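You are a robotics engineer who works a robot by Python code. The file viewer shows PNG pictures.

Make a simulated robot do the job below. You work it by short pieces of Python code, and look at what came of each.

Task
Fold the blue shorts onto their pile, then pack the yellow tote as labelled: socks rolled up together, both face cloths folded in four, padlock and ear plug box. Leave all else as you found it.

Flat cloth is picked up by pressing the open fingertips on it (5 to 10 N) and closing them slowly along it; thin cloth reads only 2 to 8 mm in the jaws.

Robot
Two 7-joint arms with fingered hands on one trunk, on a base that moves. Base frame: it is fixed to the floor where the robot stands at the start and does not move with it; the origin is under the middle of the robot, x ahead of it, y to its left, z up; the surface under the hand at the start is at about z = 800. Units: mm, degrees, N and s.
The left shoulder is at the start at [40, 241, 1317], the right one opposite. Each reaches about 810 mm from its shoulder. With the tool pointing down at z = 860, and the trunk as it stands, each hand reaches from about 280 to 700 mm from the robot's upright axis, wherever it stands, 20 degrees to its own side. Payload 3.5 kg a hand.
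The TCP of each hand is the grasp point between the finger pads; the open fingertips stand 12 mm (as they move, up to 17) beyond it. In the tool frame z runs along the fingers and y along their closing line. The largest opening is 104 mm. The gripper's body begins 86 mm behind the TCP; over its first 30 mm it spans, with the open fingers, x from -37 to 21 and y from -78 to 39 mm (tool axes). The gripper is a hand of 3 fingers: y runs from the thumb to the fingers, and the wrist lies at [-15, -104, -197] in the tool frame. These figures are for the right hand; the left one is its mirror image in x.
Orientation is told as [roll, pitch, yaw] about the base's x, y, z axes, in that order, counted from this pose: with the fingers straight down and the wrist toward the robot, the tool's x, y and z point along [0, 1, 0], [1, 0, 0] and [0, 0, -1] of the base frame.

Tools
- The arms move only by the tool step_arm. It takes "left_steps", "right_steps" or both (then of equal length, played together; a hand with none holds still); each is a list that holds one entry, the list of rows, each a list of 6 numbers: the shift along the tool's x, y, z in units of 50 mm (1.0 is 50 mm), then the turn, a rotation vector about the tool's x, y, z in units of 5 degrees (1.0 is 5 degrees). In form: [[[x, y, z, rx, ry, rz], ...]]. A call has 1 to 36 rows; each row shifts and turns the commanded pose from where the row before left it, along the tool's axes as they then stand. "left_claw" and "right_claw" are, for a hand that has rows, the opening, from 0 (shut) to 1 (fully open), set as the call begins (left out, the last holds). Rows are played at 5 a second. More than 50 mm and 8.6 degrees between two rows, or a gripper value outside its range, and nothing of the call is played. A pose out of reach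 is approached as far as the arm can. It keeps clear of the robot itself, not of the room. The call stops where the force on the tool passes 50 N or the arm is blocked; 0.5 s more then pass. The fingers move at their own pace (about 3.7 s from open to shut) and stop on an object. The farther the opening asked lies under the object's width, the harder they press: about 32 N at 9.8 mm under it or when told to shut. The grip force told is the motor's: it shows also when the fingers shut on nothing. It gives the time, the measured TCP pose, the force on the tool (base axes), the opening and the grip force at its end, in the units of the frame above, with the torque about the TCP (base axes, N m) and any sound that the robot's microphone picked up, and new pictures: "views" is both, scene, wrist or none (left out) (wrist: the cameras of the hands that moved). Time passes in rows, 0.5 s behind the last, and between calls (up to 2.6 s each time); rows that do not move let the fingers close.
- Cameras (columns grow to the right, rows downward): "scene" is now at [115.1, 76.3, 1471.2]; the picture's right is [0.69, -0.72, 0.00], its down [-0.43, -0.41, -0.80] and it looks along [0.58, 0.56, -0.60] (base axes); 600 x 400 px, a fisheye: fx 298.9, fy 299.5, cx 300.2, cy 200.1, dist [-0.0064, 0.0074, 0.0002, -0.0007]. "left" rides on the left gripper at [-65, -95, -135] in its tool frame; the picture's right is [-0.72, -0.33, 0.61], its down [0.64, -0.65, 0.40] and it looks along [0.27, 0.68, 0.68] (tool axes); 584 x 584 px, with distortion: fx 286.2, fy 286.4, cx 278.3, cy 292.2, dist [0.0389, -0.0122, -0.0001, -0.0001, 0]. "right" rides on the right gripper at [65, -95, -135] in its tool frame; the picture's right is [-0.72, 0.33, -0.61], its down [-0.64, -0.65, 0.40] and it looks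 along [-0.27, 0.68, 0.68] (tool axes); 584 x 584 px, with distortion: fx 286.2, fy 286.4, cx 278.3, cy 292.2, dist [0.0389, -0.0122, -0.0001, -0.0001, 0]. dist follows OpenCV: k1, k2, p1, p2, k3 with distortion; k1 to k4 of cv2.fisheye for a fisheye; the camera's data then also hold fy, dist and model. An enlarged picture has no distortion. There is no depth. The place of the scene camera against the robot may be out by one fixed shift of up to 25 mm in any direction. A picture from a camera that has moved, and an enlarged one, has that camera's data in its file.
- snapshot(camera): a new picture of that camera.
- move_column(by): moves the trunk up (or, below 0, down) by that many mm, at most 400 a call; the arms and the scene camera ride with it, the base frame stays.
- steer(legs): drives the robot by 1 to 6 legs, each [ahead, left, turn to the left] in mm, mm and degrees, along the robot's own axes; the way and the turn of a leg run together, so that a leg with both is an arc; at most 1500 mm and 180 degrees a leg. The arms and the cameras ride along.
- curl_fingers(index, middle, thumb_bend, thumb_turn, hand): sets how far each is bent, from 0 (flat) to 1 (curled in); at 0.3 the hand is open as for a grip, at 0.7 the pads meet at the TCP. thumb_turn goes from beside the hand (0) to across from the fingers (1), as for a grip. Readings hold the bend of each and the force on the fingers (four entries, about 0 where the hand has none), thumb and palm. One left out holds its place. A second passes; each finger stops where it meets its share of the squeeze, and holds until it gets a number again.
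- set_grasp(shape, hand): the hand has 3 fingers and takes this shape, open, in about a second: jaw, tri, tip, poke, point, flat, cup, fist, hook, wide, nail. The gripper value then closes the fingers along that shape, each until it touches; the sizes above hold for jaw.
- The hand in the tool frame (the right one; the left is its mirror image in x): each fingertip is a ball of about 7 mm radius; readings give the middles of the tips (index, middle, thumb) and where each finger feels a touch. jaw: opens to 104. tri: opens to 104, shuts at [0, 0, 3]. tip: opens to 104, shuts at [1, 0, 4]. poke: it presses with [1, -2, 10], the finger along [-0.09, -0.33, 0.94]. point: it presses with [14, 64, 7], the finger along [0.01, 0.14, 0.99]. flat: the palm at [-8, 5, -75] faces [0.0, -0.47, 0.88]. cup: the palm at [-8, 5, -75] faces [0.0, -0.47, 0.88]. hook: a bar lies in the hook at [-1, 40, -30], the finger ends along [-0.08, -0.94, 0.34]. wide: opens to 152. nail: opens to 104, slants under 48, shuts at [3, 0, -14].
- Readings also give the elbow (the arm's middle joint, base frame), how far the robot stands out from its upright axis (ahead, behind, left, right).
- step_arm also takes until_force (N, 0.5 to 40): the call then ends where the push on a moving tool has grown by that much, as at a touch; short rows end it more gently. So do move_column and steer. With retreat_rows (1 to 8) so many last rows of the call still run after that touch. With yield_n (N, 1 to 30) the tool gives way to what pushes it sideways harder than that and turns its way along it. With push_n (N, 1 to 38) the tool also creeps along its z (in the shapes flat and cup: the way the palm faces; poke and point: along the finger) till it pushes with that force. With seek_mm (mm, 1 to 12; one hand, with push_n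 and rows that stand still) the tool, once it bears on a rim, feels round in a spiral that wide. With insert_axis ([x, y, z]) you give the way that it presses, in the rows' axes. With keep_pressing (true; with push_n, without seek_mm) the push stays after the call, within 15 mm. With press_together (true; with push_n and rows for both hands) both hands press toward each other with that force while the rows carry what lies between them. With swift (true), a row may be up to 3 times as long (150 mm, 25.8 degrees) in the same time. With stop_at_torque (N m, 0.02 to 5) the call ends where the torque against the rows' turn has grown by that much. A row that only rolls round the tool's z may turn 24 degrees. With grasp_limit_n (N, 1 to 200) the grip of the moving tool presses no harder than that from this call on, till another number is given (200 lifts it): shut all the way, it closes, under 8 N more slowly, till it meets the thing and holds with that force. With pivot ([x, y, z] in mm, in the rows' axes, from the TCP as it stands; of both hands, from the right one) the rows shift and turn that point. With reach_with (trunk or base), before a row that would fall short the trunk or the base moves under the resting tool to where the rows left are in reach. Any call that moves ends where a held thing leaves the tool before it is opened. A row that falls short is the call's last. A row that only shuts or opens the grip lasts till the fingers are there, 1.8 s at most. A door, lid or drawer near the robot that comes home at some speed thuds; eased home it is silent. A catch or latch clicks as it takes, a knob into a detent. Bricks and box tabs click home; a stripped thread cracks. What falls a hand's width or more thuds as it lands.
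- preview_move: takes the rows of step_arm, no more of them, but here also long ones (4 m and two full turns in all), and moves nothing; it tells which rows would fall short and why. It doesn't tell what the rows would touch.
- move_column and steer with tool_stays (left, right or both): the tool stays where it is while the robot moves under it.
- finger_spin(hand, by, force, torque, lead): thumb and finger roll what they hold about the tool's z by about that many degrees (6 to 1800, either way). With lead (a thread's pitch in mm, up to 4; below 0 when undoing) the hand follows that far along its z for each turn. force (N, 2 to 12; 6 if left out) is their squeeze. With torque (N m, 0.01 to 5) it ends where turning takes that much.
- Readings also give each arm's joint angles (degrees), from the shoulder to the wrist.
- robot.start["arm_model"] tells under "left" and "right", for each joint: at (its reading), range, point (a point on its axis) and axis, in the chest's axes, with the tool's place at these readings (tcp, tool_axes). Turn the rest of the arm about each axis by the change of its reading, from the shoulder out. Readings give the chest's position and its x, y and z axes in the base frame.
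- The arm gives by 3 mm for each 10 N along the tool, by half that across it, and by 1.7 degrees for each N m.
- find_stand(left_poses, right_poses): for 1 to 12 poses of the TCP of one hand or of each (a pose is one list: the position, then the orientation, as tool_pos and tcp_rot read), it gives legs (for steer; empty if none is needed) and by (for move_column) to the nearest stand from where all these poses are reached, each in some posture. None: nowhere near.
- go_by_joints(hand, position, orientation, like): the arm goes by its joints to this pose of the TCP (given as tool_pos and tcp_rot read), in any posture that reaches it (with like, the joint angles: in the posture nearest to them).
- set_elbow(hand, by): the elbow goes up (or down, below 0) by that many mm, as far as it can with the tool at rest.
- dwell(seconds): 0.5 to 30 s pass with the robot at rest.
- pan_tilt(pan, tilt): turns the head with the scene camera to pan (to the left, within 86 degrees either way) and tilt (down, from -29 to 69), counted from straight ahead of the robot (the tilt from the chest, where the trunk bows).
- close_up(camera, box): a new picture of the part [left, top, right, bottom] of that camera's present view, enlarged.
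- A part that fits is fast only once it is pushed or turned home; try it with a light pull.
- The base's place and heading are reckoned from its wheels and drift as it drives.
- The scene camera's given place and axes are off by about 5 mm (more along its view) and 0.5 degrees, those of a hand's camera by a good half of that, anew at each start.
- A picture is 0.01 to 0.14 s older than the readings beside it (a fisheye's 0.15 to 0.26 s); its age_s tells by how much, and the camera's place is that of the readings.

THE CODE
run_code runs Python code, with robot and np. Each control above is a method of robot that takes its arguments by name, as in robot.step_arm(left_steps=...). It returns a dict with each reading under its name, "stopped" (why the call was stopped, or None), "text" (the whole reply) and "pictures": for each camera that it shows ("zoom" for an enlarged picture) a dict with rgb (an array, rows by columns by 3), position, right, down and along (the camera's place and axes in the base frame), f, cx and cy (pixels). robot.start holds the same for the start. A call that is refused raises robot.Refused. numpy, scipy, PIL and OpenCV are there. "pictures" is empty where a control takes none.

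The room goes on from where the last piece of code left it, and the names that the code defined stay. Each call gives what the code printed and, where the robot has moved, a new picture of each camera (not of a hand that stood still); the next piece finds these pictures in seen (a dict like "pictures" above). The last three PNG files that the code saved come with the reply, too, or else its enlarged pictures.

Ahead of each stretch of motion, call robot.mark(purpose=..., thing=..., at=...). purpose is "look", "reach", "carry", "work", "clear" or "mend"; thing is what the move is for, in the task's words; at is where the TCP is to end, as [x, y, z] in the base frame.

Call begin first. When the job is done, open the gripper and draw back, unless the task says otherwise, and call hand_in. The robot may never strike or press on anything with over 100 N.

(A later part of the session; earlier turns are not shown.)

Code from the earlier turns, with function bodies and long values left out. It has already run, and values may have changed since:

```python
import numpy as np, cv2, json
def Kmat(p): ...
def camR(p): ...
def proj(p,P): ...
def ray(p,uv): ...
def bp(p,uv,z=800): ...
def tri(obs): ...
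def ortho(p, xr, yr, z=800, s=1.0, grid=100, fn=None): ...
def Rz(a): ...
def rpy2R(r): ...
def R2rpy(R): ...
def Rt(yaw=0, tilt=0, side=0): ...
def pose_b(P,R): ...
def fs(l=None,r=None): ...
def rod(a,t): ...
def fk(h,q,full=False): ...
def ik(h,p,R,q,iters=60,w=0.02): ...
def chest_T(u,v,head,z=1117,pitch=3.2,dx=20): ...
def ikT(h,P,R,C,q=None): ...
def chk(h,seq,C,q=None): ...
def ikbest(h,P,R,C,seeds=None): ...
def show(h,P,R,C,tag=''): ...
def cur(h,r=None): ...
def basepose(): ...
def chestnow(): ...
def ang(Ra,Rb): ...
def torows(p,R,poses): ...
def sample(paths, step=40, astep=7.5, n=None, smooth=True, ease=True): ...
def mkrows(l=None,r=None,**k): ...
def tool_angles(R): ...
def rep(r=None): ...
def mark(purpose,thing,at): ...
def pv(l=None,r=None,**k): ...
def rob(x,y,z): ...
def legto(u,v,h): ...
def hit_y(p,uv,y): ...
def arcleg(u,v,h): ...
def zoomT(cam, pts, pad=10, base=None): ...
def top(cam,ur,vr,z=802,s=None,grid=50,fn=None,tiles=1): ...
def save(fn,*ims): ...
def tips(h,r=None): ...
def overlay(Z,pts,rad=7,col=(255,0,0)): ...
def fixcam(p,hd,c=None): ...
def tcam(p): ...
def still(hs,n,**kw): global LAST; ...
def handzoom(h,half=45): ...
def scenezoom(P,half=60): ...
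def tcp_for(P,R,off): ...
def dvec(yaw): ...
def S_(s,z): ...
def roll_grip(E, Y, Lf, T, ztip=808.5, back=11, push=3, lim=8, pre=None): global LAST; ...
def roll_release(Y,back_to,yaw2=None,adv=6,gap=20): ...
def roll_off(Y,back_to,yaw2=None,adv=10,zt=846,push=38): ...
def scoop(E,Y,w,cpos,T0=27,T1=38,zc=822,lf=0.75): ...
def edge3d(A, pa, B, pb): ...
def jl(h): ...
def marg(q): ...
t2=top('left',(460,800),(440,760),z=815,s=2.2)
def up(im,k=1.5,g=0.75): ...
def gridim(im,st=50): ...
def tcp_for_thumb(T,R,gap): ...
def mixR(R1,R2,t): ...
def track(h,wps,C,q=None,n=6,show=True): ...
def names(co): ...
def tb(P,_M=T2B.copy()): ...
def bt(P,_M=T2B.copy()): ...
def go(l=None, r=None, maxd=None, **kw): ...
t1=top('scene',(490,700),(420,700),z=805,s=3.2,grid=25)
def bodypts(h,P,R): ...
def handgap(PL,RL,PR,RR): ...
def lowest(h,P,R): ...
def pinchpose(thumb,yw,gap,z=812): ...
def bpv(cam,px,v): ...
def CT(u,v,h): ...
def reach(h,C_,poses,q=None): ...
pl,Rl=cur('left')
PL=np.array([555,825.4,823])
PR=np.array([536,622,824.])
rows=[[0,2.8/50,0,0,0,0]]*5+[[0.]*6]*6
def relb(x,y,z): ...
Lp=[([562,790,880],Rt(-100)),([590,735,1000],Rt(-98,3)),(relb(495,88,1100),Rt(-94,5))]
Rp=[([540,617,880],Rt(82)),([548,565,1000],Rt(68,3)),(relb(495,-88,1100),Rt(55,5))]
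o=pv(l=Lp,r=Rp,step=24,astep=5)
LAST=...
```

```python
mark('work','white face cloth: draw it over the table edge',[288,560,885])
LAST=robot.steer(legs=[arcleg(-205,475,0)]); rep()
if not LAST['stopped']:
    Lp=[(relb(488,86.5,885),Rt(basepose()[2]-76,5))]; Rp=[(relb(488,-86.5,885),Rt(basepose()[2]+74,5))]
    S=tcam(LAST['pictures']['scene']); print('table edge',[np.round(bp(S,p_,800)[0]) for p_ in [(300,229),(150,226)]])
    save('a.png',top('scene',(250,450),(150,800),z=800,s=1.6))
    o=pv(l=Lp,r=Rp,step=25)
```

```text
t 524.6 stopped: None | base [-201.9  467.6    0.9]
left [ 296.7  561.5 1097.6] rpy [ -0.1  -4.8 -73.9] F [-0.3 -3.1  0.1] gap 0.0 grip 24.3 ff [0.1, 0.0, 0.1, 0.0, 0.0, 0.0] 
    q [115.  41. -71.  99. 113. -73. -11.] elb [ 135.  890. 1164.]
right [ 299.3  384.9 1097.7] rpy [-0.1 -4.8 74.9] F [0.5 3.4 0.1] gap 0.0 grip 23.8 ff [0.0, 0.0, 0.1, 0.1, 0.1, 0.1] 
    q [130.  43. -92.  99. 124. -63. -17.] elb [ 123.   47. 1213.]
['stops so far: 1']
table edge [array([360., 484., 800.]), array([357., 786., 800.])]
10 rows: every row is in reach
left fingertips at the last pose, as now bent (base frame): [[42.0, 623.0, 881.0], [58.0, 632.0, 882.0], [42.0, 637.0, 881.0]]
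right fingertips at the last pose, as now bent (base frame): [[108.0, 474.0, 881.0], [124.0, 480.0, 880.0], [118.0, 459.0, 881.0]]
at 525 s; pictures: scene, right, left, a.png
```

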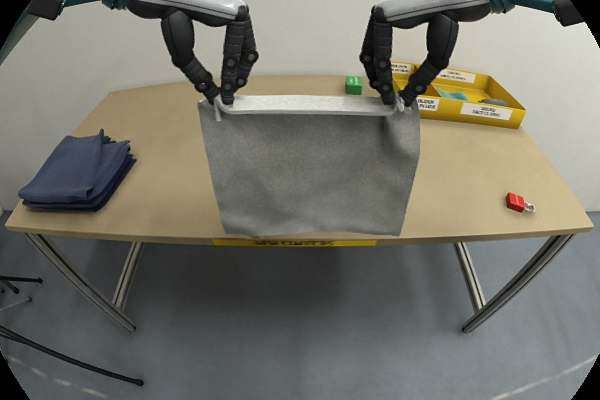

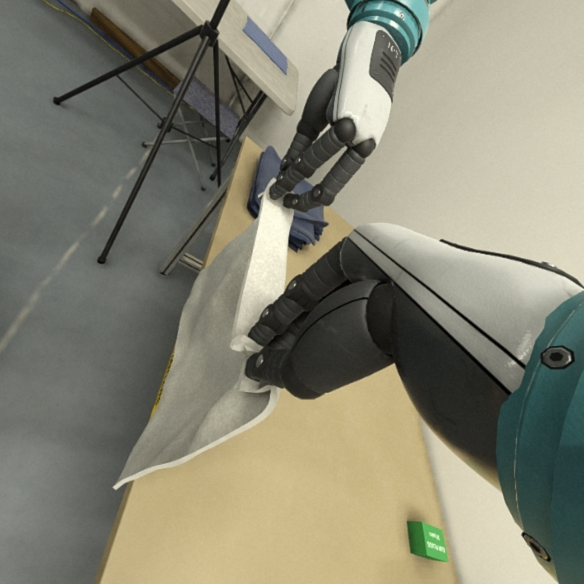

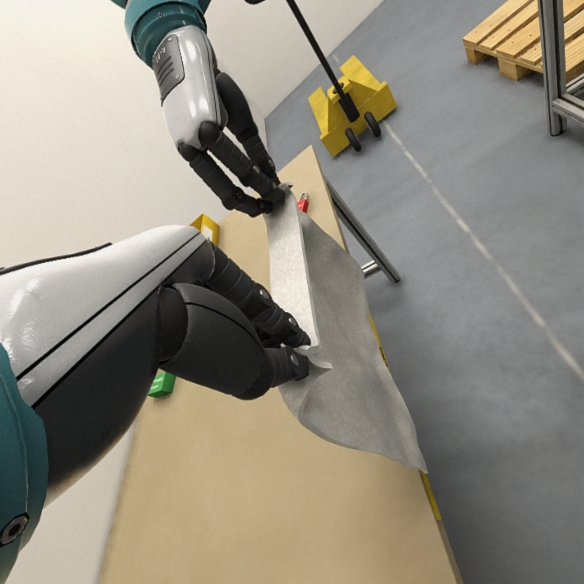

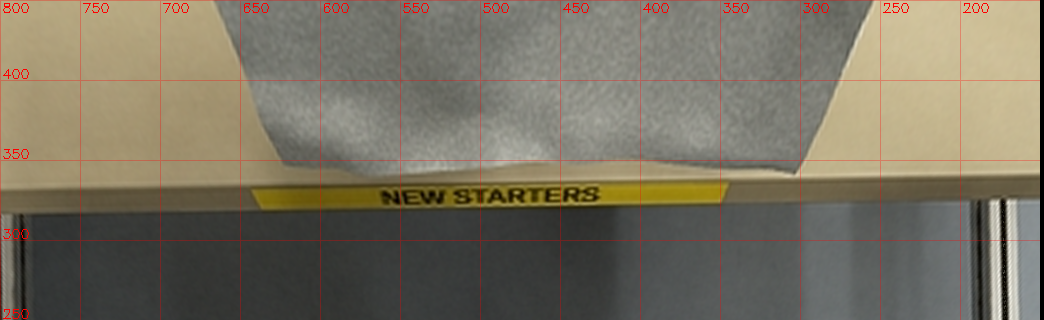

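```python
go(l=Lp,r=Rp,step=25,quiet=True)
if not LAST['stopped']:
    mark('work','white face cloth: first fold',[700,560,915])
    LAST=robot.steer(legs=[arcleg(70,473,0.8)]); rep()
if not LAST['stopped']:
    hd=basepose()[2]
    Lp=[(relb(560,86.5,892),Rt(hd-76,5)),(relb(630,86.5,918),Rt(hd-74,6))]; Rp=[(relb(560,-86.5,892),Rt(hd+72,5)),(relb(630,-86.5,918),Rt(hd+68,6))]
    o=pv(l=Lp,r=Rp,step=25)
    if 'short' not in o['text']:
        go(l=Lp,r=Rp,step=25)
        save('a.png',top('scene',(420,760),(290,660),z=805,s=2.6,grid=25))
```

```text
t 531.6 stopped: None | base [ 75.1 472.8   1.1]
left [555.4 568.4 885.2] rpy [  0.   -4.9 -74.7] F [-0.3 -1.6 -0.2] gap 0.0 grip 24.1 ff [0.1, 0.1, 0.0, 0.0, 0.0, 0.0] 
    q [ 92.  48. -83. 112.  94. -51. -16.] elb [ 385.  923. 1067.]
right [559.4 396.1 884.3] rpy [-0.1 -4.8 75.3] F [ 0.6  1.9 -0.2] gap 0.0 grip 23.6 ff [0.0, 0.0, 0.0, 0.0, 0.0, 0.0] 
    q [ 111.   47. -106.  113.  101.  -37.  -14.] elb [ 408.   37. 1129.]
['stops so far: 1']
8 rows: every row is in reach
left fingertips at the last pose, as now bent (base frame): [[424.0, 794.0, 914.0], [440.0, 804.0, 914.0], [424.0, 808.0, 914.0]]
right fingertips at the last pose, as now bent (base frame): [[491.0, 646.0, 915.0], [507.0, 649.0, 914.0], [499.0, 630.0, 914.0]]
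t 533.8 stopped: None | base [ 75.6 472.7   1.1]
left [703.9 570.8 918.5] rpy [ -0.2  -6.  -73. ] F [-0.2 -2.1 -0.4] gap 0.0 grip 23.8 ff [0.0, 0.0, 0.1, 0.0, 0.0, 0.1] 
    q [ 96.  29. -77.  68. 108. -62. -41.] elb [ 445.  838. 1076.]
right [706.6 399.2 918.1] rpy [ 0.2 -5.8 69.1] F [ 0.2  1.8 -0.2] gap 0.0 grip 23.8 ff [0.1, 0.1, 0.1, 0.0, 0.1, 0.1] 
    q [106.  31. -96.  73. 117. -50. -35.] elb [ 454.  108. 1116.]
["left joints allow a turn about the tool's z of: [30.0, -170.0]", "right joints allow a turn about the tool's z of: [160.0, -40.0]", 'stops so far: 1']
at 534 s; pictures: scene, right, left, a.png
```

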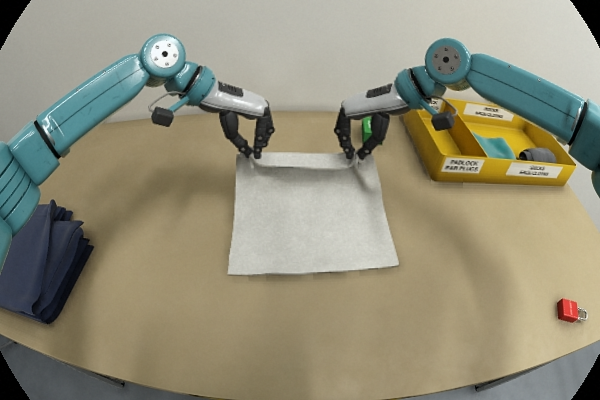

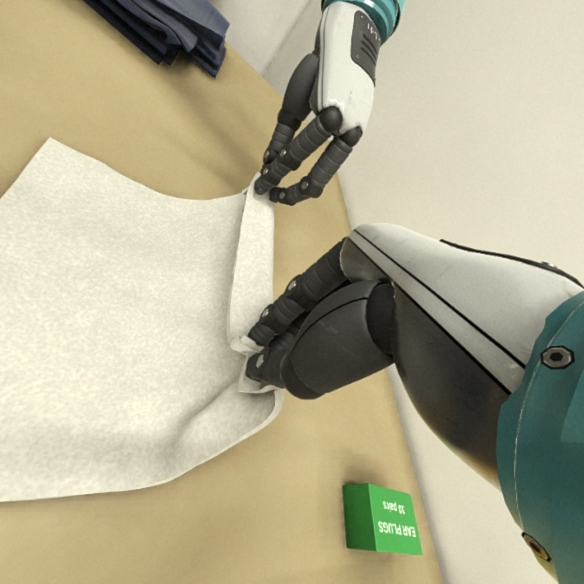

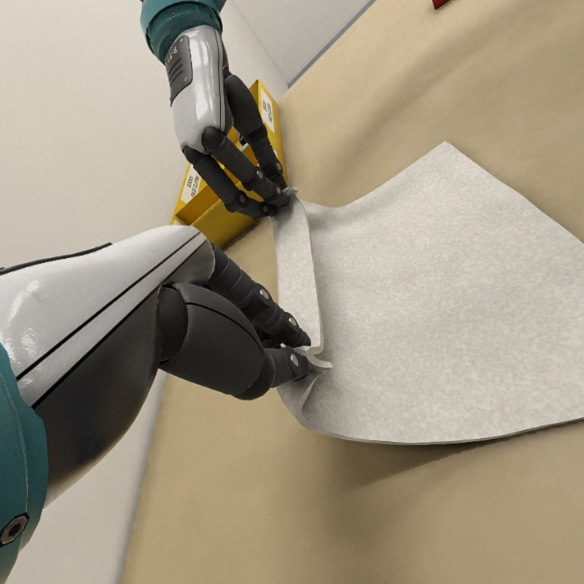

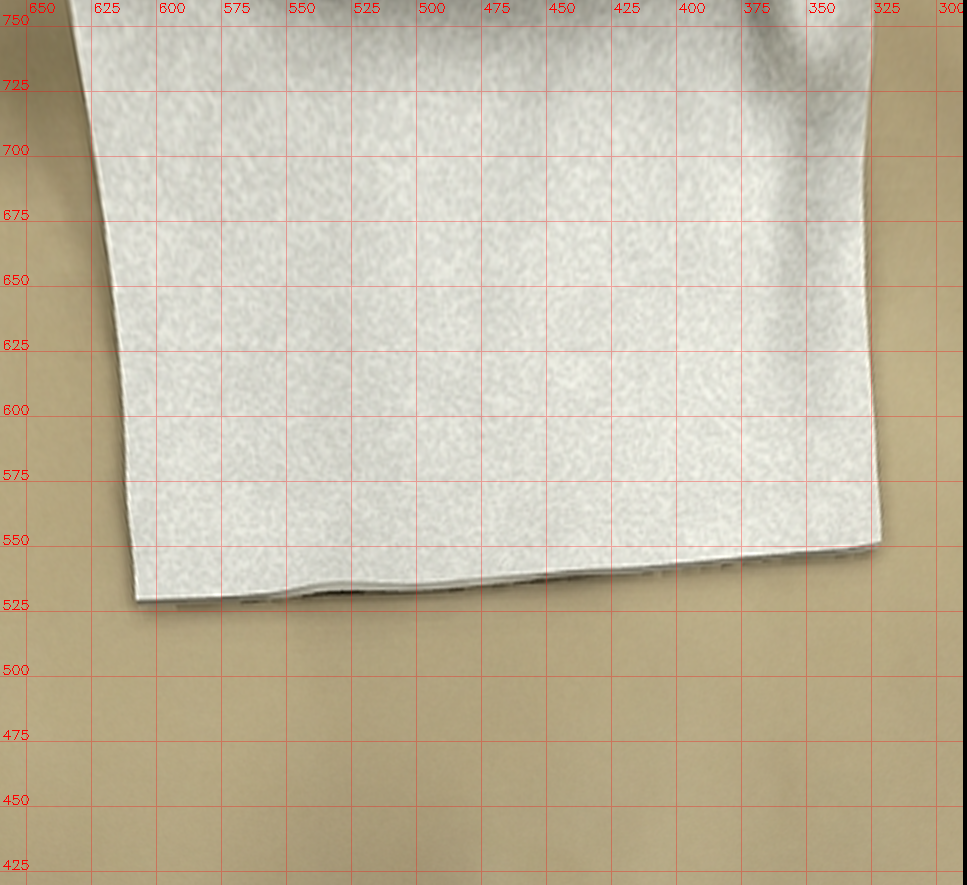

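```python
import inspect
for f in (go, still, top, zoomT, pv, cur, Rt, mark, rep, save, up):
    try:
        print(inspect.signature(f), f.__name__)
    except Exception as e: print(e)
rep()
s=robot.snapshot(camera='scene'); l=robot.snapshot(camera='left'); r=robot.snapshot(camera='right')
print(s.keys())
print(cur('left')[0],cur('right')[0])
from PIL import Image
sc=s['pictures']['scene']; lc_=l['pictures']['left']; rc_=r['pictures']['right']
Image.fromarray(sc['rgb']).resize((1200,800),Image.BICUBIC).save('a.png')
Image.fromarray(np.hstack([lc_['rgb'],rc_['rgb']])).save('b.png')
```

```text
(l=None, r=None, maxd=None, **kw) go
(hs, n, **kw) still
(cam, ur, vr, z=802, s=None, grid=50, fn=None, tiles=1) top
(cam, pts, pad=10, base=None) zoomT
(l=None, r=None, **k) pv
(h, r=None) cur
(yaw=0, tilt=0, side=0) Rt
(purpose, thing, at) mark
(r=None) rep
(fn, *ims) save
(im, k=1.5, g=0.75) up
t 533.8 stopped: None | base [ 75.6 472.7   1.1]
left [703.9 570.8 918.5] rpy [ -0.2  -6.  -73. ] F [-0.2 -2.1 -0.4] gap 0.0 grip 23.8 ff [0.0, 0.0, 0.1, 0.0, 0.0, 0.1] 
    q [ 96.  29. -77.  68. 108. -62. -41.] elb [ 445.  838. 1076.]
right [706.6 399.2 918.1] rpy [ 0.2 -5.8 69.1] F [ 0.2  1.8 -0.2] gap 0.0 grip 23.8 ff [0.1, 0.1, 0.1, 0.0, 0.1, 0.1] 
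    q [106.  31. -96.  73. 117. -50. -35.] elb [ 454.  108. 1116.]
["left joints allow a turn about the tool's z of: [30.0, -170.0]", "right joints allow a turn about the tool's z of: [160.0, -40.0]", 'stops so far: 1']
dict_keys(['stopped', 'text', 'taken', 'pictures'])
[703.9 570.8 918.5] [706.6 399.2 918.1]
at 534 s; pictures: a.png, b.png
```

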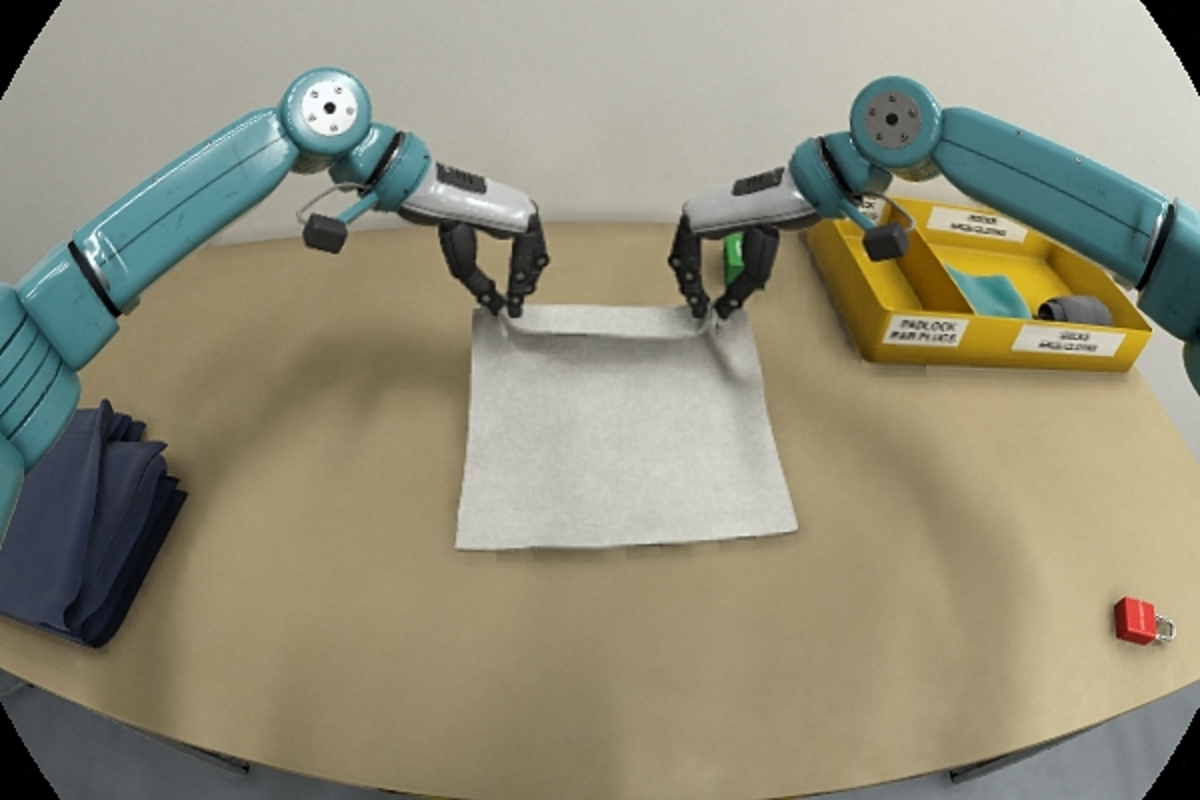

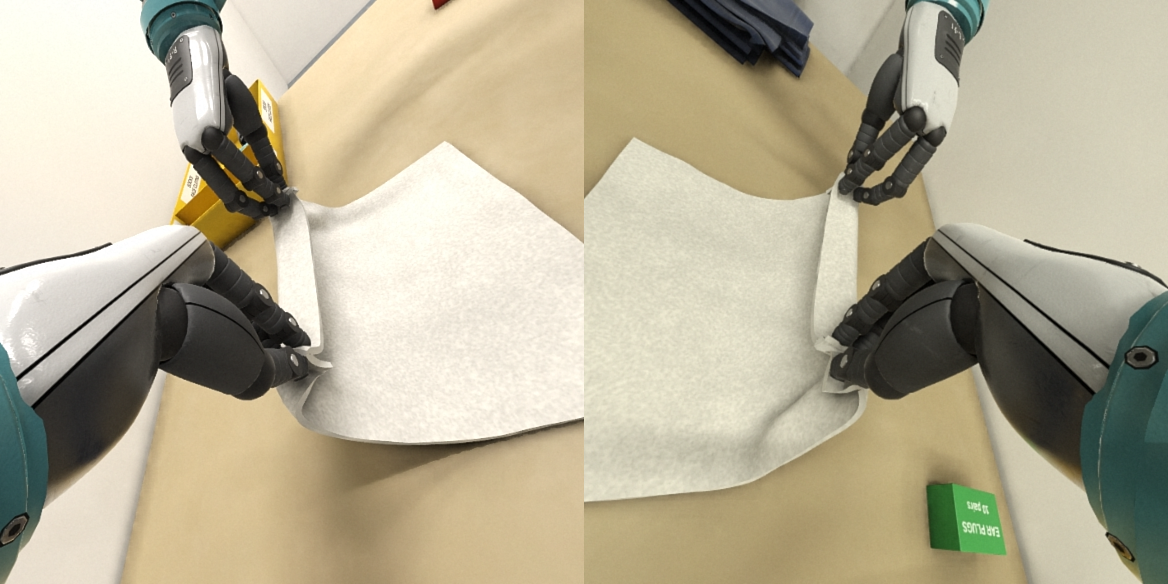

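```python
nn=np.array([0.997,0.0767]); 
BL=np.array([533.3,551.6]); BR=np.array([546.6,379.6])   # feet of the two pinches on the near edge
PL0,RL0=cur('left'); PR0,RR0=cur('right')
prof=[(135,922,0.25),(100,919,0.5),(65,899,0.75),(35,869,0.9),(17,845,1.0),(14,829,1.0)]
tt=np.array([-0.0767,0.997])
oL=(PL0[:2]-BL)@tt; oR=(PR0[:2]-BR)@tt
print(oL,oR)
wl=[];wr=[]
for s_,z_,f in prof:
    pl=BL+nn*(s_+5*(1-f))+tt*oL*(1-f); pr=BR+nn*(s_-5*(1-f))+tt*oR*(1-f)
    wl.append((np.r_[pl,z_],Rt(-73+4*f,6-3*f))); wr.append((np.r_[pr,z_],Rt(69+4*f,6-3*f)))
    print(np.round(pl,1),np.round(pr,1),z_,round(np.linalg.norm(pl-pr),1))
o=pv(l=wl,r=wr,step=14)
print(o['text'][:600])
```

```text
6.085090405077777 7.2422959712969615
[671.3 566.8] [677.  395.1] 922 171.8
[635.3 562.5] [643.5 390.7] 919 172.0
[599.2 558.2] [610.  386.3] 899 172.2
[568.6 554.9] [580.9 383. ] 869 172.4
[550.2 552.9] [563.5 380.9] 845 172.5
[547.3 552.7] [560.6 380.7] 829 172.5
17 rows: every row is in reach
left fingertips at the last pose, as now bent (base frame): [[287.0, 716.0, 824.0], [302.0, 728.0, 824.0], [286.0, 731.0, 824.0]]
right fingertips at the last pose, as now bent (base frame): [[363.0, 572.0, 825.0], [380.0, 576.0, 824.0], [374.0, 556.0, 825.0]]
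every row is in reach
left fingertips at the last pose, as now bent (base frame): [[287.0, 716.0, 824.0], [302.0, 728.0, 824.0], [286.0, 731.0, 824.0]]
right fingertips at the last pose, as now bent (base frame): [[363.0, 572.0, 825.0], [380.0, 576.0, 824.0], [374.0, 556.0, 825.0]]
at 534 s; pictures: scene
```

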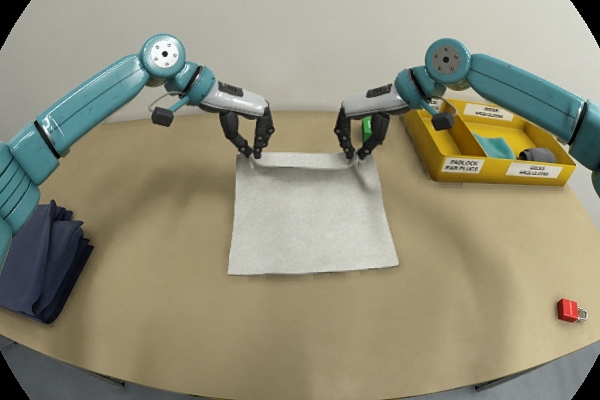

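```python
mark('work','white face cloth: first fold',[547,553,829])
go(l=wl[:4]+[(np.r_[BL+nn*21,853],wl[4][1])],r=wr[:4]+[(np.r_[BR+nn*21,853],wr[4][1])],step=14,views='both')
```

```text
t 537.3 stopped: None | base [ 75.6 472.8   1.1]
left [554.5 553.2 852. ] rpy [  0.3  -3.3 -69.2] F [ 0.1 -2.8  0.8] gap 0.0 grip 23.9 ff [0.0, 0.1, 0.0, 0.0, 0.0, 0.0] 
    q [ 90.  45. -87. 114.  81. -48.  -2.] elb [ 393.  912. 1056.]
right [568.2 381.2 852.1] rpy [-0.1 -3.1 72.8] F [0.1 2.5 0.5] gap 0.0 grip 23.6 ff [0.0, 0.0, 0.0, 0.0, 0.0, 0.0] 
    q [ 108.   47. -109.  111.   97.  -36.  -13.] elb [ 409.   35. 1116.]
["left joints allow a turn about the tool's z of: [170.0, -150.0]", "right joints allow a turn about the tool's z of: [0.0, -170.0]", 'stops so far: 1']
at 537 s; pictures: scene, right, left
```

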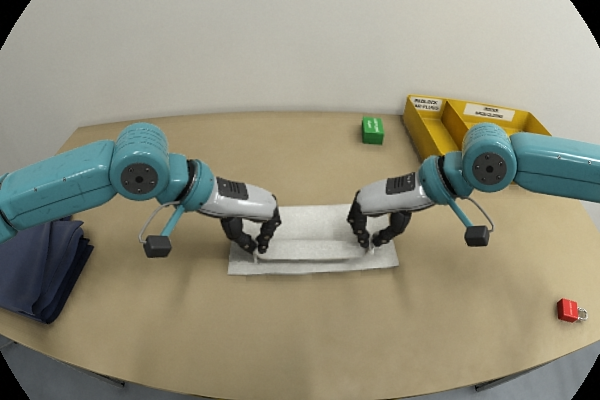

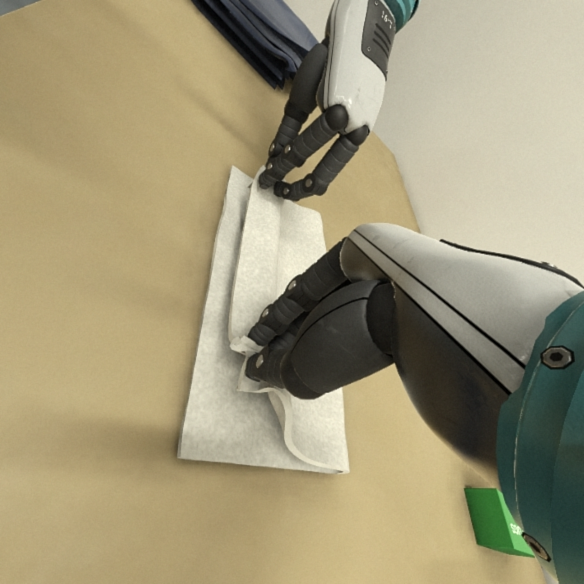

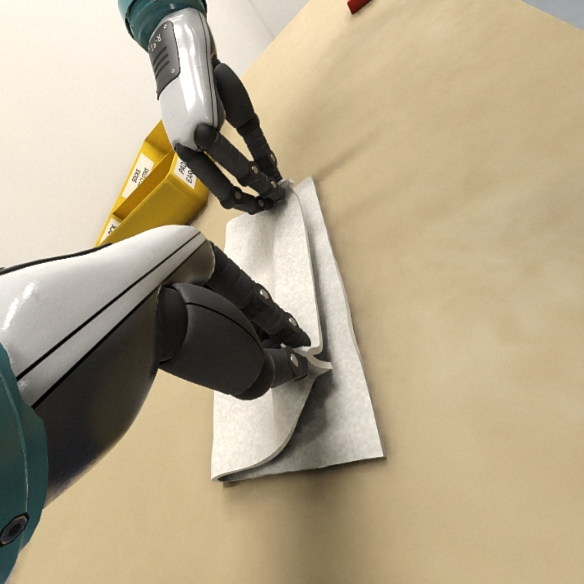

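```python
a=robot.close_up(camera='left',box=[190,290,410,510])['pictures']['zoom']
b=robot.close_up(camera='right',box=[160,290,380,510])['pictures']['zoom']
c=robot.close_up(camera='scene',box=[210,185,415,290])['pictures']['zoom']
save('a.png',a['rgb'],b['rgb'])
save('b.png',c['rgb'])
t1=top(seen['left'],(490,720),(290,650),z=803,s=2.2,grid=50); t2=top(seen['right'],(490,720),(290,650),z=803,s=2.2,grid=50)
print(type(t1))
save('c.png',t1,t2)
```

```text
Traceback (most recent call last):
  File "code181", line 6, in <module>
    t1=top(seen['left'],(490,720),(290,650),z=803,s=2.2,grid=50); t2=top(seen['right'],(490,720),(290,650),z=803,s=2.2,grid=50)
  File "code16", line 11, in top
    b=robot.snapshot(camera=cam)['pictures'][cam]
      ~~~~~~~~~~~~~~^^^^^^^^^^^^
Refused: Expecting ',' delimiter: line 1 column 200001 (char 200000)
at 537 s; pictures: a.png, b.png
```

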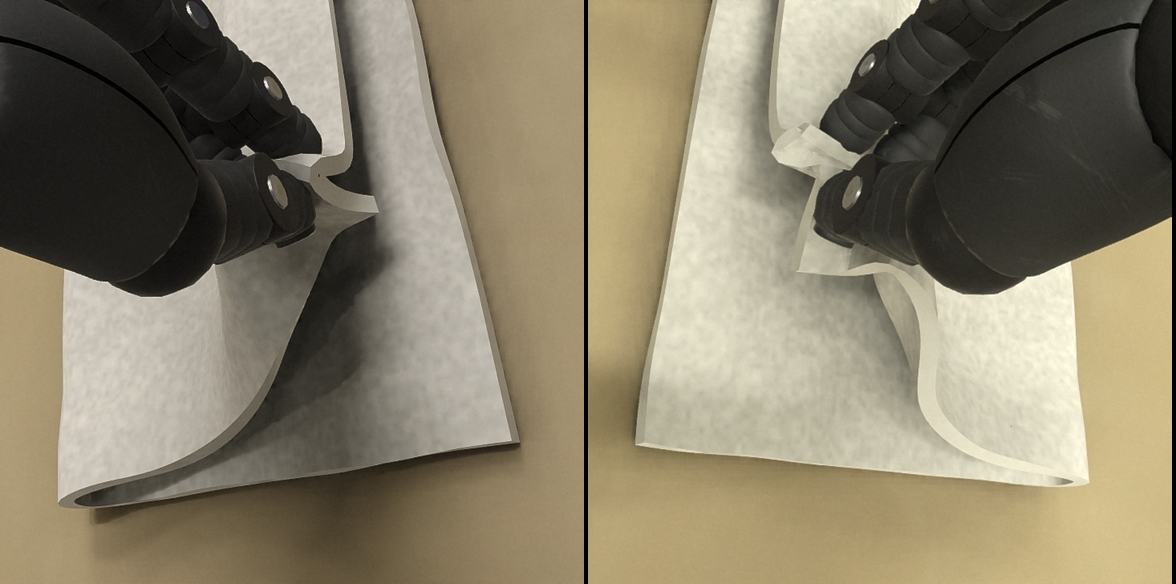

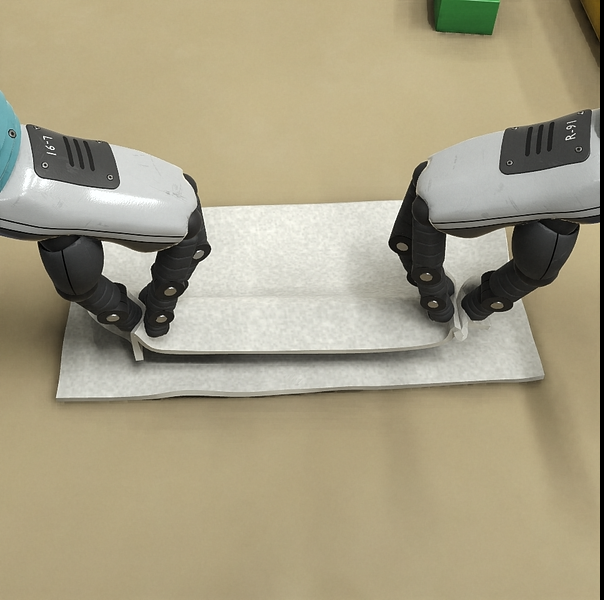

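```python
t1=top('left',(490,720),(290,650),z=803,s=2.2,grid=50); t2=top('right',(490,720),(290,650),z=803,s=2.2,grid=50); t3=top('scene',(490,720),(290,650),z=803,s=2.2,grid=50)
save('a.png',t1);save('b.png',t2);save('c.png',t3)
for nm,c,pts in (('L',a,[(60,500),(515,440),(378,210),(330,245),(270,385),(345,165)]),('R',b,[(1088-588,482),(638-588,443),(800-588,270),(775-588,155),(925-588,400)])):
    for p in pts:
        print(nm,p,[np.round(bp(c,p,z),0) for z in (805,820,840)] )
```

```text
L (60, 500) [array([[379., 824., 805.]]), array([[362., 818., 820.]]), array([[339., 810., 840.]])]
L (515, 440) [array([[250., 765., 805.]]), array([[243., 764., 820.]]), array([[235., 762., 840.]])]
L (378, 210) [array([[294., 723., 805.]]), array([[284., 726., 820.]]), array([[271., 729., 840.]])]
L (330, 245) [array([[306., 735., 805.]]), array([[295., 736., 820.]]), array([[280., 739., 840.]])]
L (270, 385) [array([[314., 773., 805.]]), array([[302., 771., 820.]]), array([[287., 769., 840.]])]
L (345, 165) [array([[307., 713., 805.]]), array([[296., 716., 820.]]), array([[282., 721., 840.]])]
R (500, 482) [array([[509., 578., 805.]]), array([[493., 568., 820.]]), array([[472., 555., 840.]])]
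R (50, 443) [array([[379., 512., 805.]]), array([[374., 508., 820.]]), array([[367., 503., 840.]])]
R (212, 270) [array([[391., 566., 805.]]), array([[385., 558., 820.]]), array([[378., 546., 840.]])]
R (187, 155) [array([[368., 588., 805.]]), array([[364., 577., 820.]]), array([[359., 563., 840.]])]
R (337, 400) [array([[443., 562., 805.]]), array([[432., 554., 820.]]), array([[419., 543., 840.]])]
at 537 s; pictures: a.png, b.png, c.png
```

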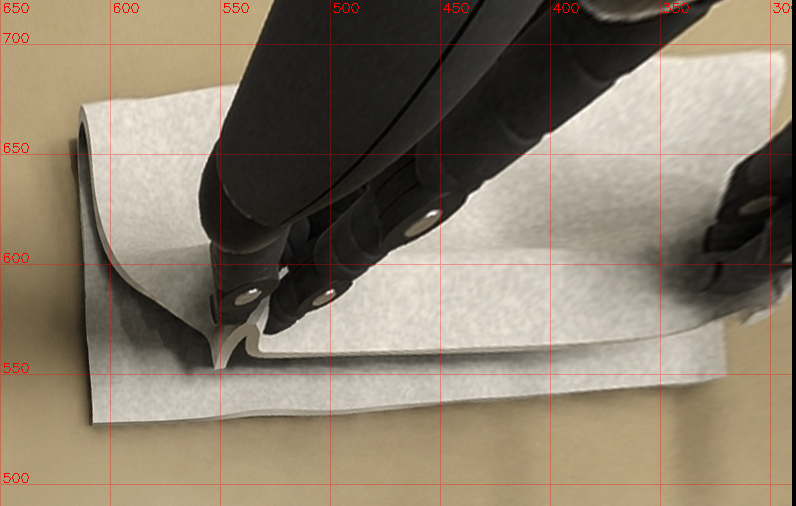

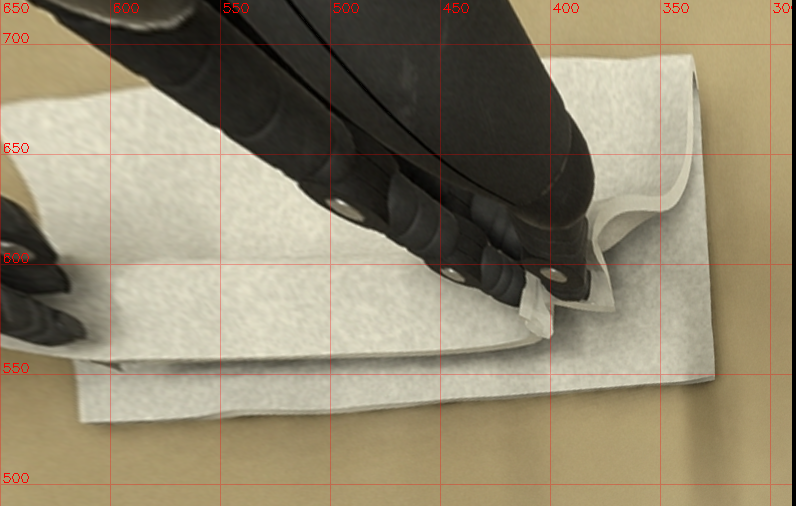

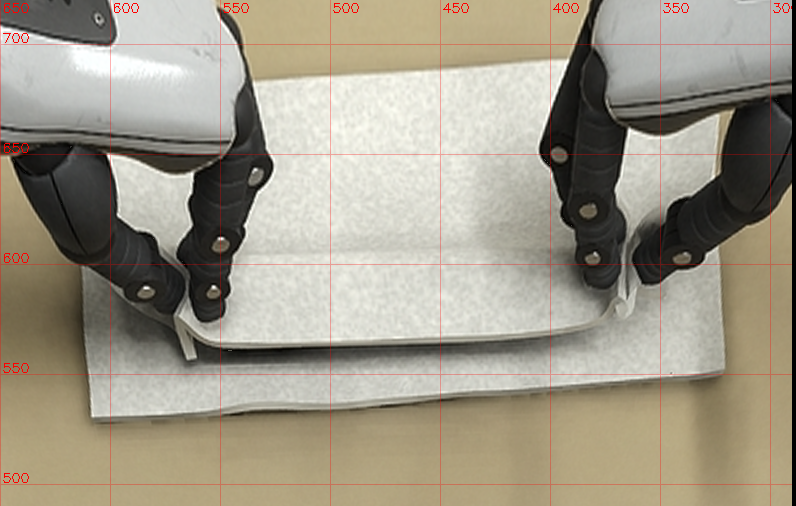

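```python
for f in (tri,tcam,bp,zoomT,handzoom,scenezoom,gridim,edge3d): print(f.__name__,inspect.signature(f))
zs1=zoomT('scene',[(530,600,800),(530,520,800),(600,600,850),(600,520,850)])
zs2=zoomT('scene',[(545,410,800),(545,325,800),(610,410,850),(610,325,850)])
print(type(zs1), zs1.keys() if isinstance(zs1,dict) else len(zs1))
zl2=zoomT('left',[(545,410,800),(545,325,800),(610,410,850),(610,325,850)])
zr1=zoomT('right',[(530,600,800),(530,520,800),(600,600,850),(600,520,850)])
save('a.png',zs1['rgb'],zs2['rgb']); save('b.png',zr1['rgb'],zl2['rgb'])
```

```text
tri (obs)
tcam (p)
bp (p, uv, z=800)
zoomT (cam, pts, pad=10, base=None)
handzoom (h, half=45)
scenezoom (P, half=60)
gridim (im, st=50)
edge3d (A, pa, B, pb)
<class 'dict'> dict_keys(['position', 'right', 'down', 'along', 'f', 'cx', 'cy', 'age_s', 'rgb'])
at 537 s; pictures: a.png, b.png
```

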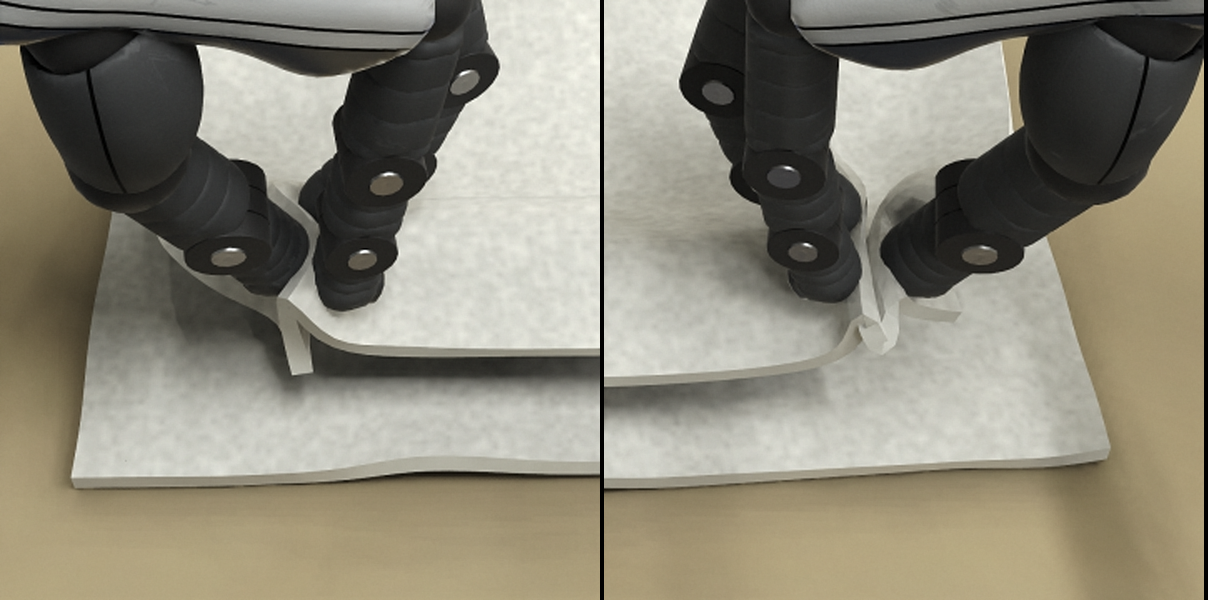

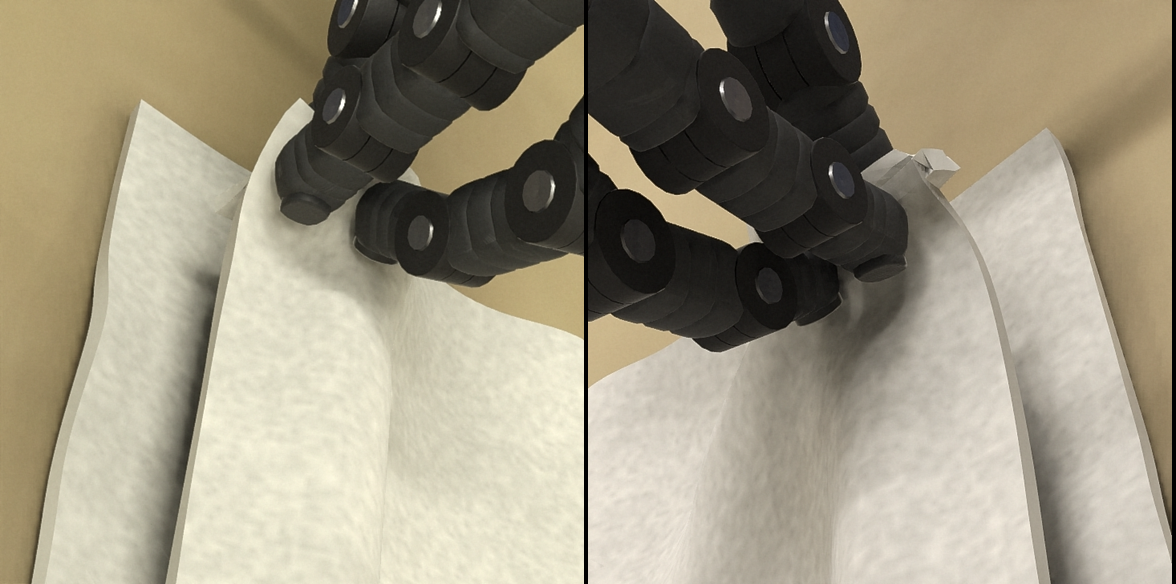

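```python
def tri2(obs):
    A=np.zeros((3,3));bb=np.zeros(3);rays=[]
    for c_,uv in obs:
        c2=tcam(c_)
        d=np.array(c2['along'])+np.array(c2['right'])*(uv[0]-c2['cx'])/c2['f']+np.array(c2['down'])*(uv[1]-c2['cy'])/c2['f']; d/=np.linalg.norm(d)
        M=np.eye(3)-np.outer(d,d); o=np.array(c2['position']); A+=M; bb+=M@o; rays.append((o,M))
    P=np.linalg.solve(A,bb)
    return np.round(P,1),[round(float(np.linalg.norm(M@(P-o))),1) for o,M in rays]
print('left corner',tri2([(zs1,(302,374)),(a,(378,205)),(zr1,(218,210))]))
print('left lower corner',tri2([(zs1,(73,483)),(a,(517,441)),(zr1,(141,101))]))
print('right corner',tri2([(zs2,(355,316)),(b,(212,270))]))
print('right lower corner',tri2([(zs2,(505,452)),(b,(50,443)),(zl2,(1047-588,129))]))
print('right ridge end',tri2([(zs2,(276,352)),(b,(187,152)),(zl2,(958-588,168))]))
print('left ridge end',tri2([(zs1,(284,300)),(a,(318,175)),(zr1,(300,100))]))
print(tips('left'),tips('right'))
```

```text
left corner (array([735.9, 393.3, 705.1]), [96.6, 145.2, 72.5])
left lower corner (array([712.1, 470.3, 707.1]), [117.8, 184.1, 80.9])
right corner (array([ 478.9,  273.6, 1076.9]), [50.9, 50.9])
right lower corner (array([577.6, 249.2, 914.6]), [76.8, 95.1, 72.5])
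right ridge end (array([582.5, 276.9, 941.2]), [71.7, 97.9, 79.2])
left ridge end (array([739.5, 389. , 741.3]), [90.2, 136.5, 72.0])
[[550.7 549.1 848.4]
 [568.5 553.3 849.2]
 [554.9 562.9 848.3]] [[563.7 388.4 848.3]
 [580.5 384.6 847.7]
 [566.6 369.  848.8]]
at 537 s; pictures: none, as the robot has not moved
```

```python
print(np.round(zs1['position']),np.round(a['position']),np.round(tcam(a)['position']))
def tri2(obs):
    A=np.zeros((3,3));bb=np.zeros(3);rays=[]
    for c2,uv in obs:
        d=np.array(c2['along'])+np.array(c2['right'])*(uv[0]-c2['cx'])/c2['f']+np.array(c2['down'])*(uv[1]-c2['cy'])/c2['f']; d/=np.linalg.norm(d)
        M=np.eye(3)-np.outer(d,d); o=np.array(c2['position']); A+=M; bb+=M@o; rays.append((o,M))
    P=np.linalg.solve(A,bb)
    return np.round(P,1),[round(float(np.linalg.norm(M@(P-o))),1) for o,M in rays]
aT=tcam(a); bT=tcam(b)
print('left corner',tri2([(zs1,(302,374)),(aT,(378,205)),(zr1,(218,210))]))
print('left lower corner',tri2([(zs1,(73,483)),(aT,(517,441)),(zr1,(141,101))]))
print('right corner',tri2([(zs2,(355,316)),(bT,(212,270))]))
print('right lower corner',tri2([(zs2,(505,452)),(bT,(50,443)),(zl2,(1047-588,129))]))
print('right ridge end',tri2([(zs2,(276,352)),(bT,(187,152)),(zl2,(958-588,168))]))
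print('left ridge end',tri2([(zs1,(284,300)),(aT,(318,175)),(zr1,(300,100))]))
```

```text
[ 295.  480. 1229.] [179. 754. 980.] [457. 626. 980.]
left corner (array([542. , 559.2, 824.9]), [1.4, 1.8, 0.6])
left lower corner (array([527.2, 607.7, 805.5]), [1.0, 1.4, 0.8])
right corner (array([561.3, 358.2, 838. ]), [0.3, 0.3])
right lower corner (array([547.9, 324.1, 806. ]), [2.2, 1.3, 1.2])
right ridge end (array([547.8, 378.8, 842.1]), [2.3, 1.1, 1.9])
left ridge end (array([541.2, 560.1, 852.1]), [2.3, 2.4, 0.8])
at 537 s; pictures: none, as the robot has not moved
```

```python
RLf=Rt(-69,2); RRf=Rt(73,2)
go(l=[((548,565,843),RLf),((546,564,836),RLf),((545,552,825),RLf)],r=[((562,393,848),RRf),((560,392,843),RRf),((558.5,380,826),RRf)],step=7,views='both')
a=robot.close_up(camera='left',box=[190,270,410,490])['pictures']['zoom']
b=robot.close_up(camera='right',box=[160,270,380,490])['pictures']['zoom']
zs1=zoomT('scene',[(520,620,800),(520,510,800),(600,620,850),(600,510,850)])
zs2=zoomT('scene',[(535,420,800),(535,310,800),(610,420,850),(610,310,850)])
save('a.png',a['rgb'],b['rgb']); save('b.png',zs1['rgb'],zs2['rgb'])
```

```text
t 539.3 stopped: None | base [ 75.6 472.8   1.1]
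left [545.4 551.9 825.3] rpy [ -0.2  -1.7 -68.8] F [ 0.6 -2.   0.6] gap 0.0 grip 23.8 ff [0.0, 0.1, 0.1, 0.0, 0.0, 0.0] 
    q [ 89.  44. -90. 114.  77. -47.   0.] elb [ 394.  909. 1048.]
right [558.6 379.8 826.3] rpy [-0.4 -2.3 73.3] F [-0.1  3.5  0.5] gap 0.0 grip 24.0 ff [0.0, 0.0, 0.0, 0.1, 0.1, 0.0] 
    q [ 107.   46. -112.  112.   92.  -33.  -11.] elb [ 410.   37. 1109.]
["left joints allow a turn about the tool's z of: [180.0, -150.0]", "right joints allow a turn about the tool's z of: [0.0, -170.0]", 'stops so far: 1']
at 539 s; pictures: scene, right, left, a.png, b.png
```

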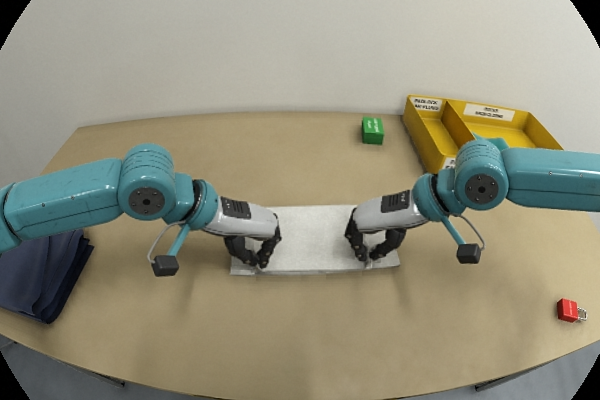

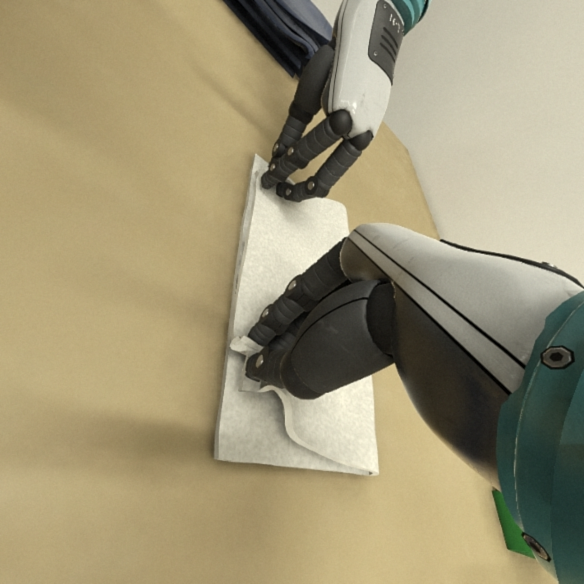

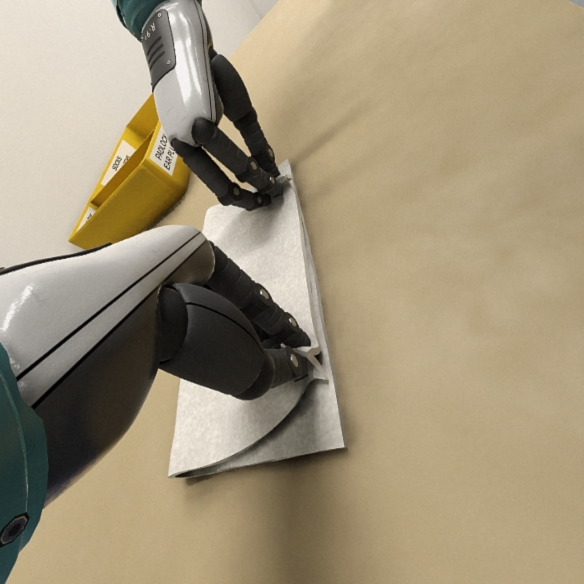

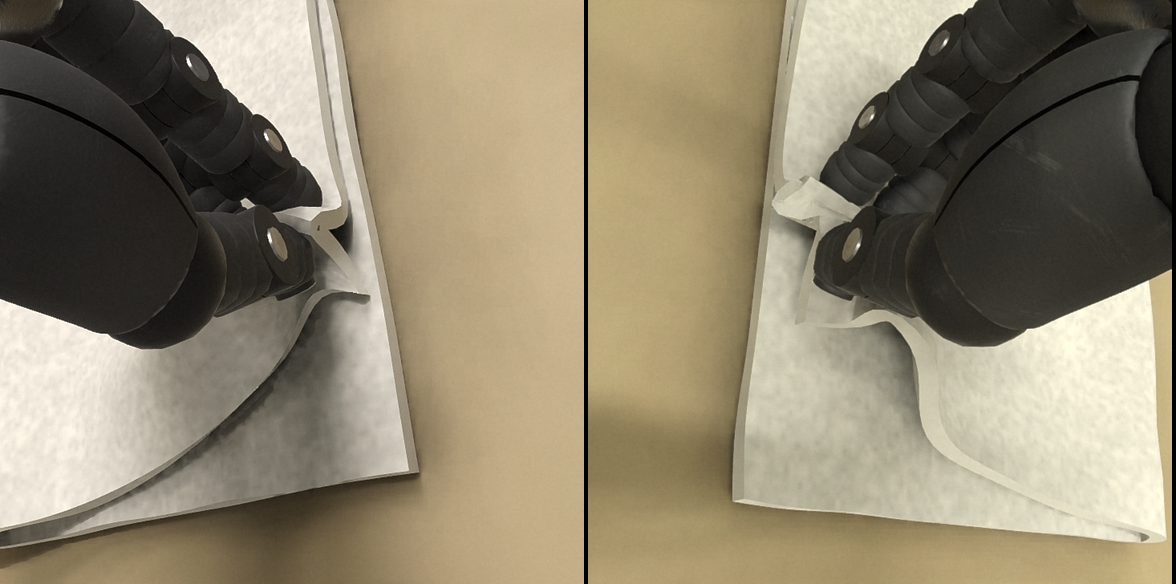

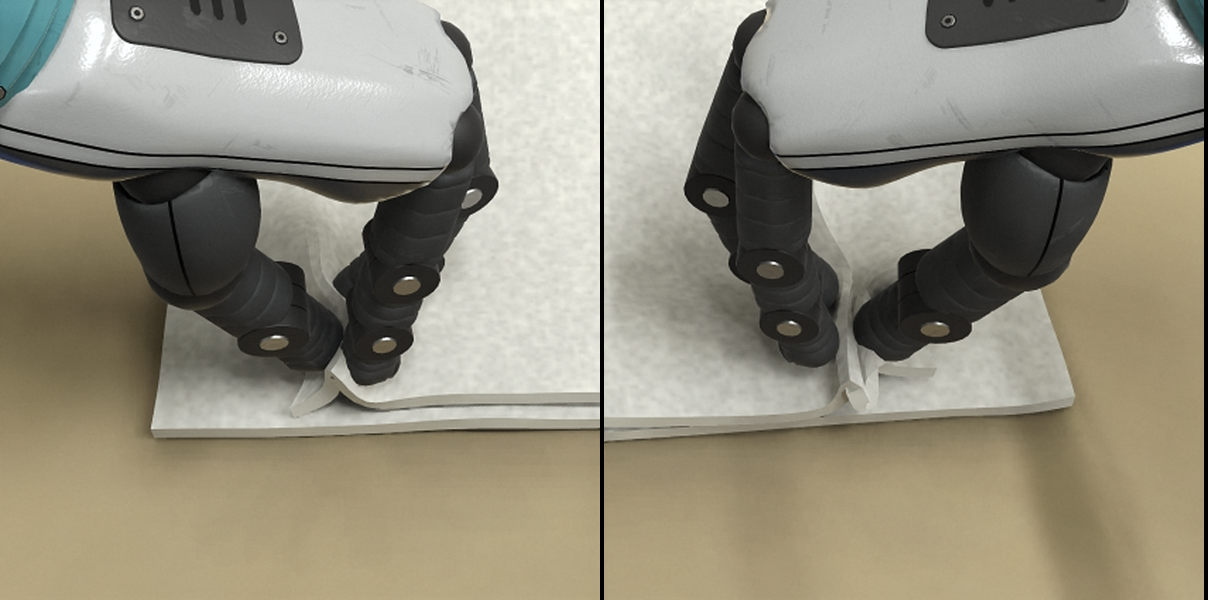

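```python
mark('work','white face cloth: spread the corners of the first fold',[540,567,821])
rows=[[0,0,0.07,0,0,0]]+[[0,-0.055,0,0,0,0]]*6+[[0,0,0,0,0,0]]
LAST=robot.step_arm(left_steps=[rows],right_steps=[rows],left_claw=0.32,right_claw=0.32,push_n=2.5,views='both')
rep()
a=robot.close_up(camera='left',box=[190,270,410,490])['pictures']['zoom']
b=robot.close_up(camera='right',box=[160,270,380,490])['pictures']['zoom']
zs1=zoomT('scene',[(520,620,800),(520,510,800),(600,620,850),(600,510,850)])
zs2=zoomT('scene',[(535,420,800),(535,310,800),(610,420,850),(610,310,850)])
save('a.png',a['rgb'],b['rgb']); save('b.png',zs1['rgb'],zs2['rgb'])
```

```text
t 541.4 stopped: None | base [ 75.6 472.8   1.1]
left [539.2 567.3 818. ] rpy [ -0.1  -1.8 -68.8] F [ 0.6 -1.9  1.9] gap 35.3 grip 3.9 ff [0.0, 0.0, 0.1, 0.1, 0.1, 0.0] 
    q [ 88.  48. -90. 116.  77. -46.  -2.] elb [ 383.  921. 1046.]
right [553.5 364.2 819. ] rpy [-0.4 -2.3 73.3] F [0.7 2.5 2.8] gap 28.5 grip 1.0 ff [0.0, 0.0, 0.1, 0.1, 0.0, 0.0] 
    q [ 106.   49. -112.  113.   92.  -32.  -14.] elb [ 400.   25. 1105.]
["left joints allow a turn about the tool's z of: [180.0, -150.0]", "right joints allow a turn about the tool's z of: [0.0, -170.0]", 'stops so far: 1']
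at 541 s; pictures: scene, right, left, a.png, b.png
```

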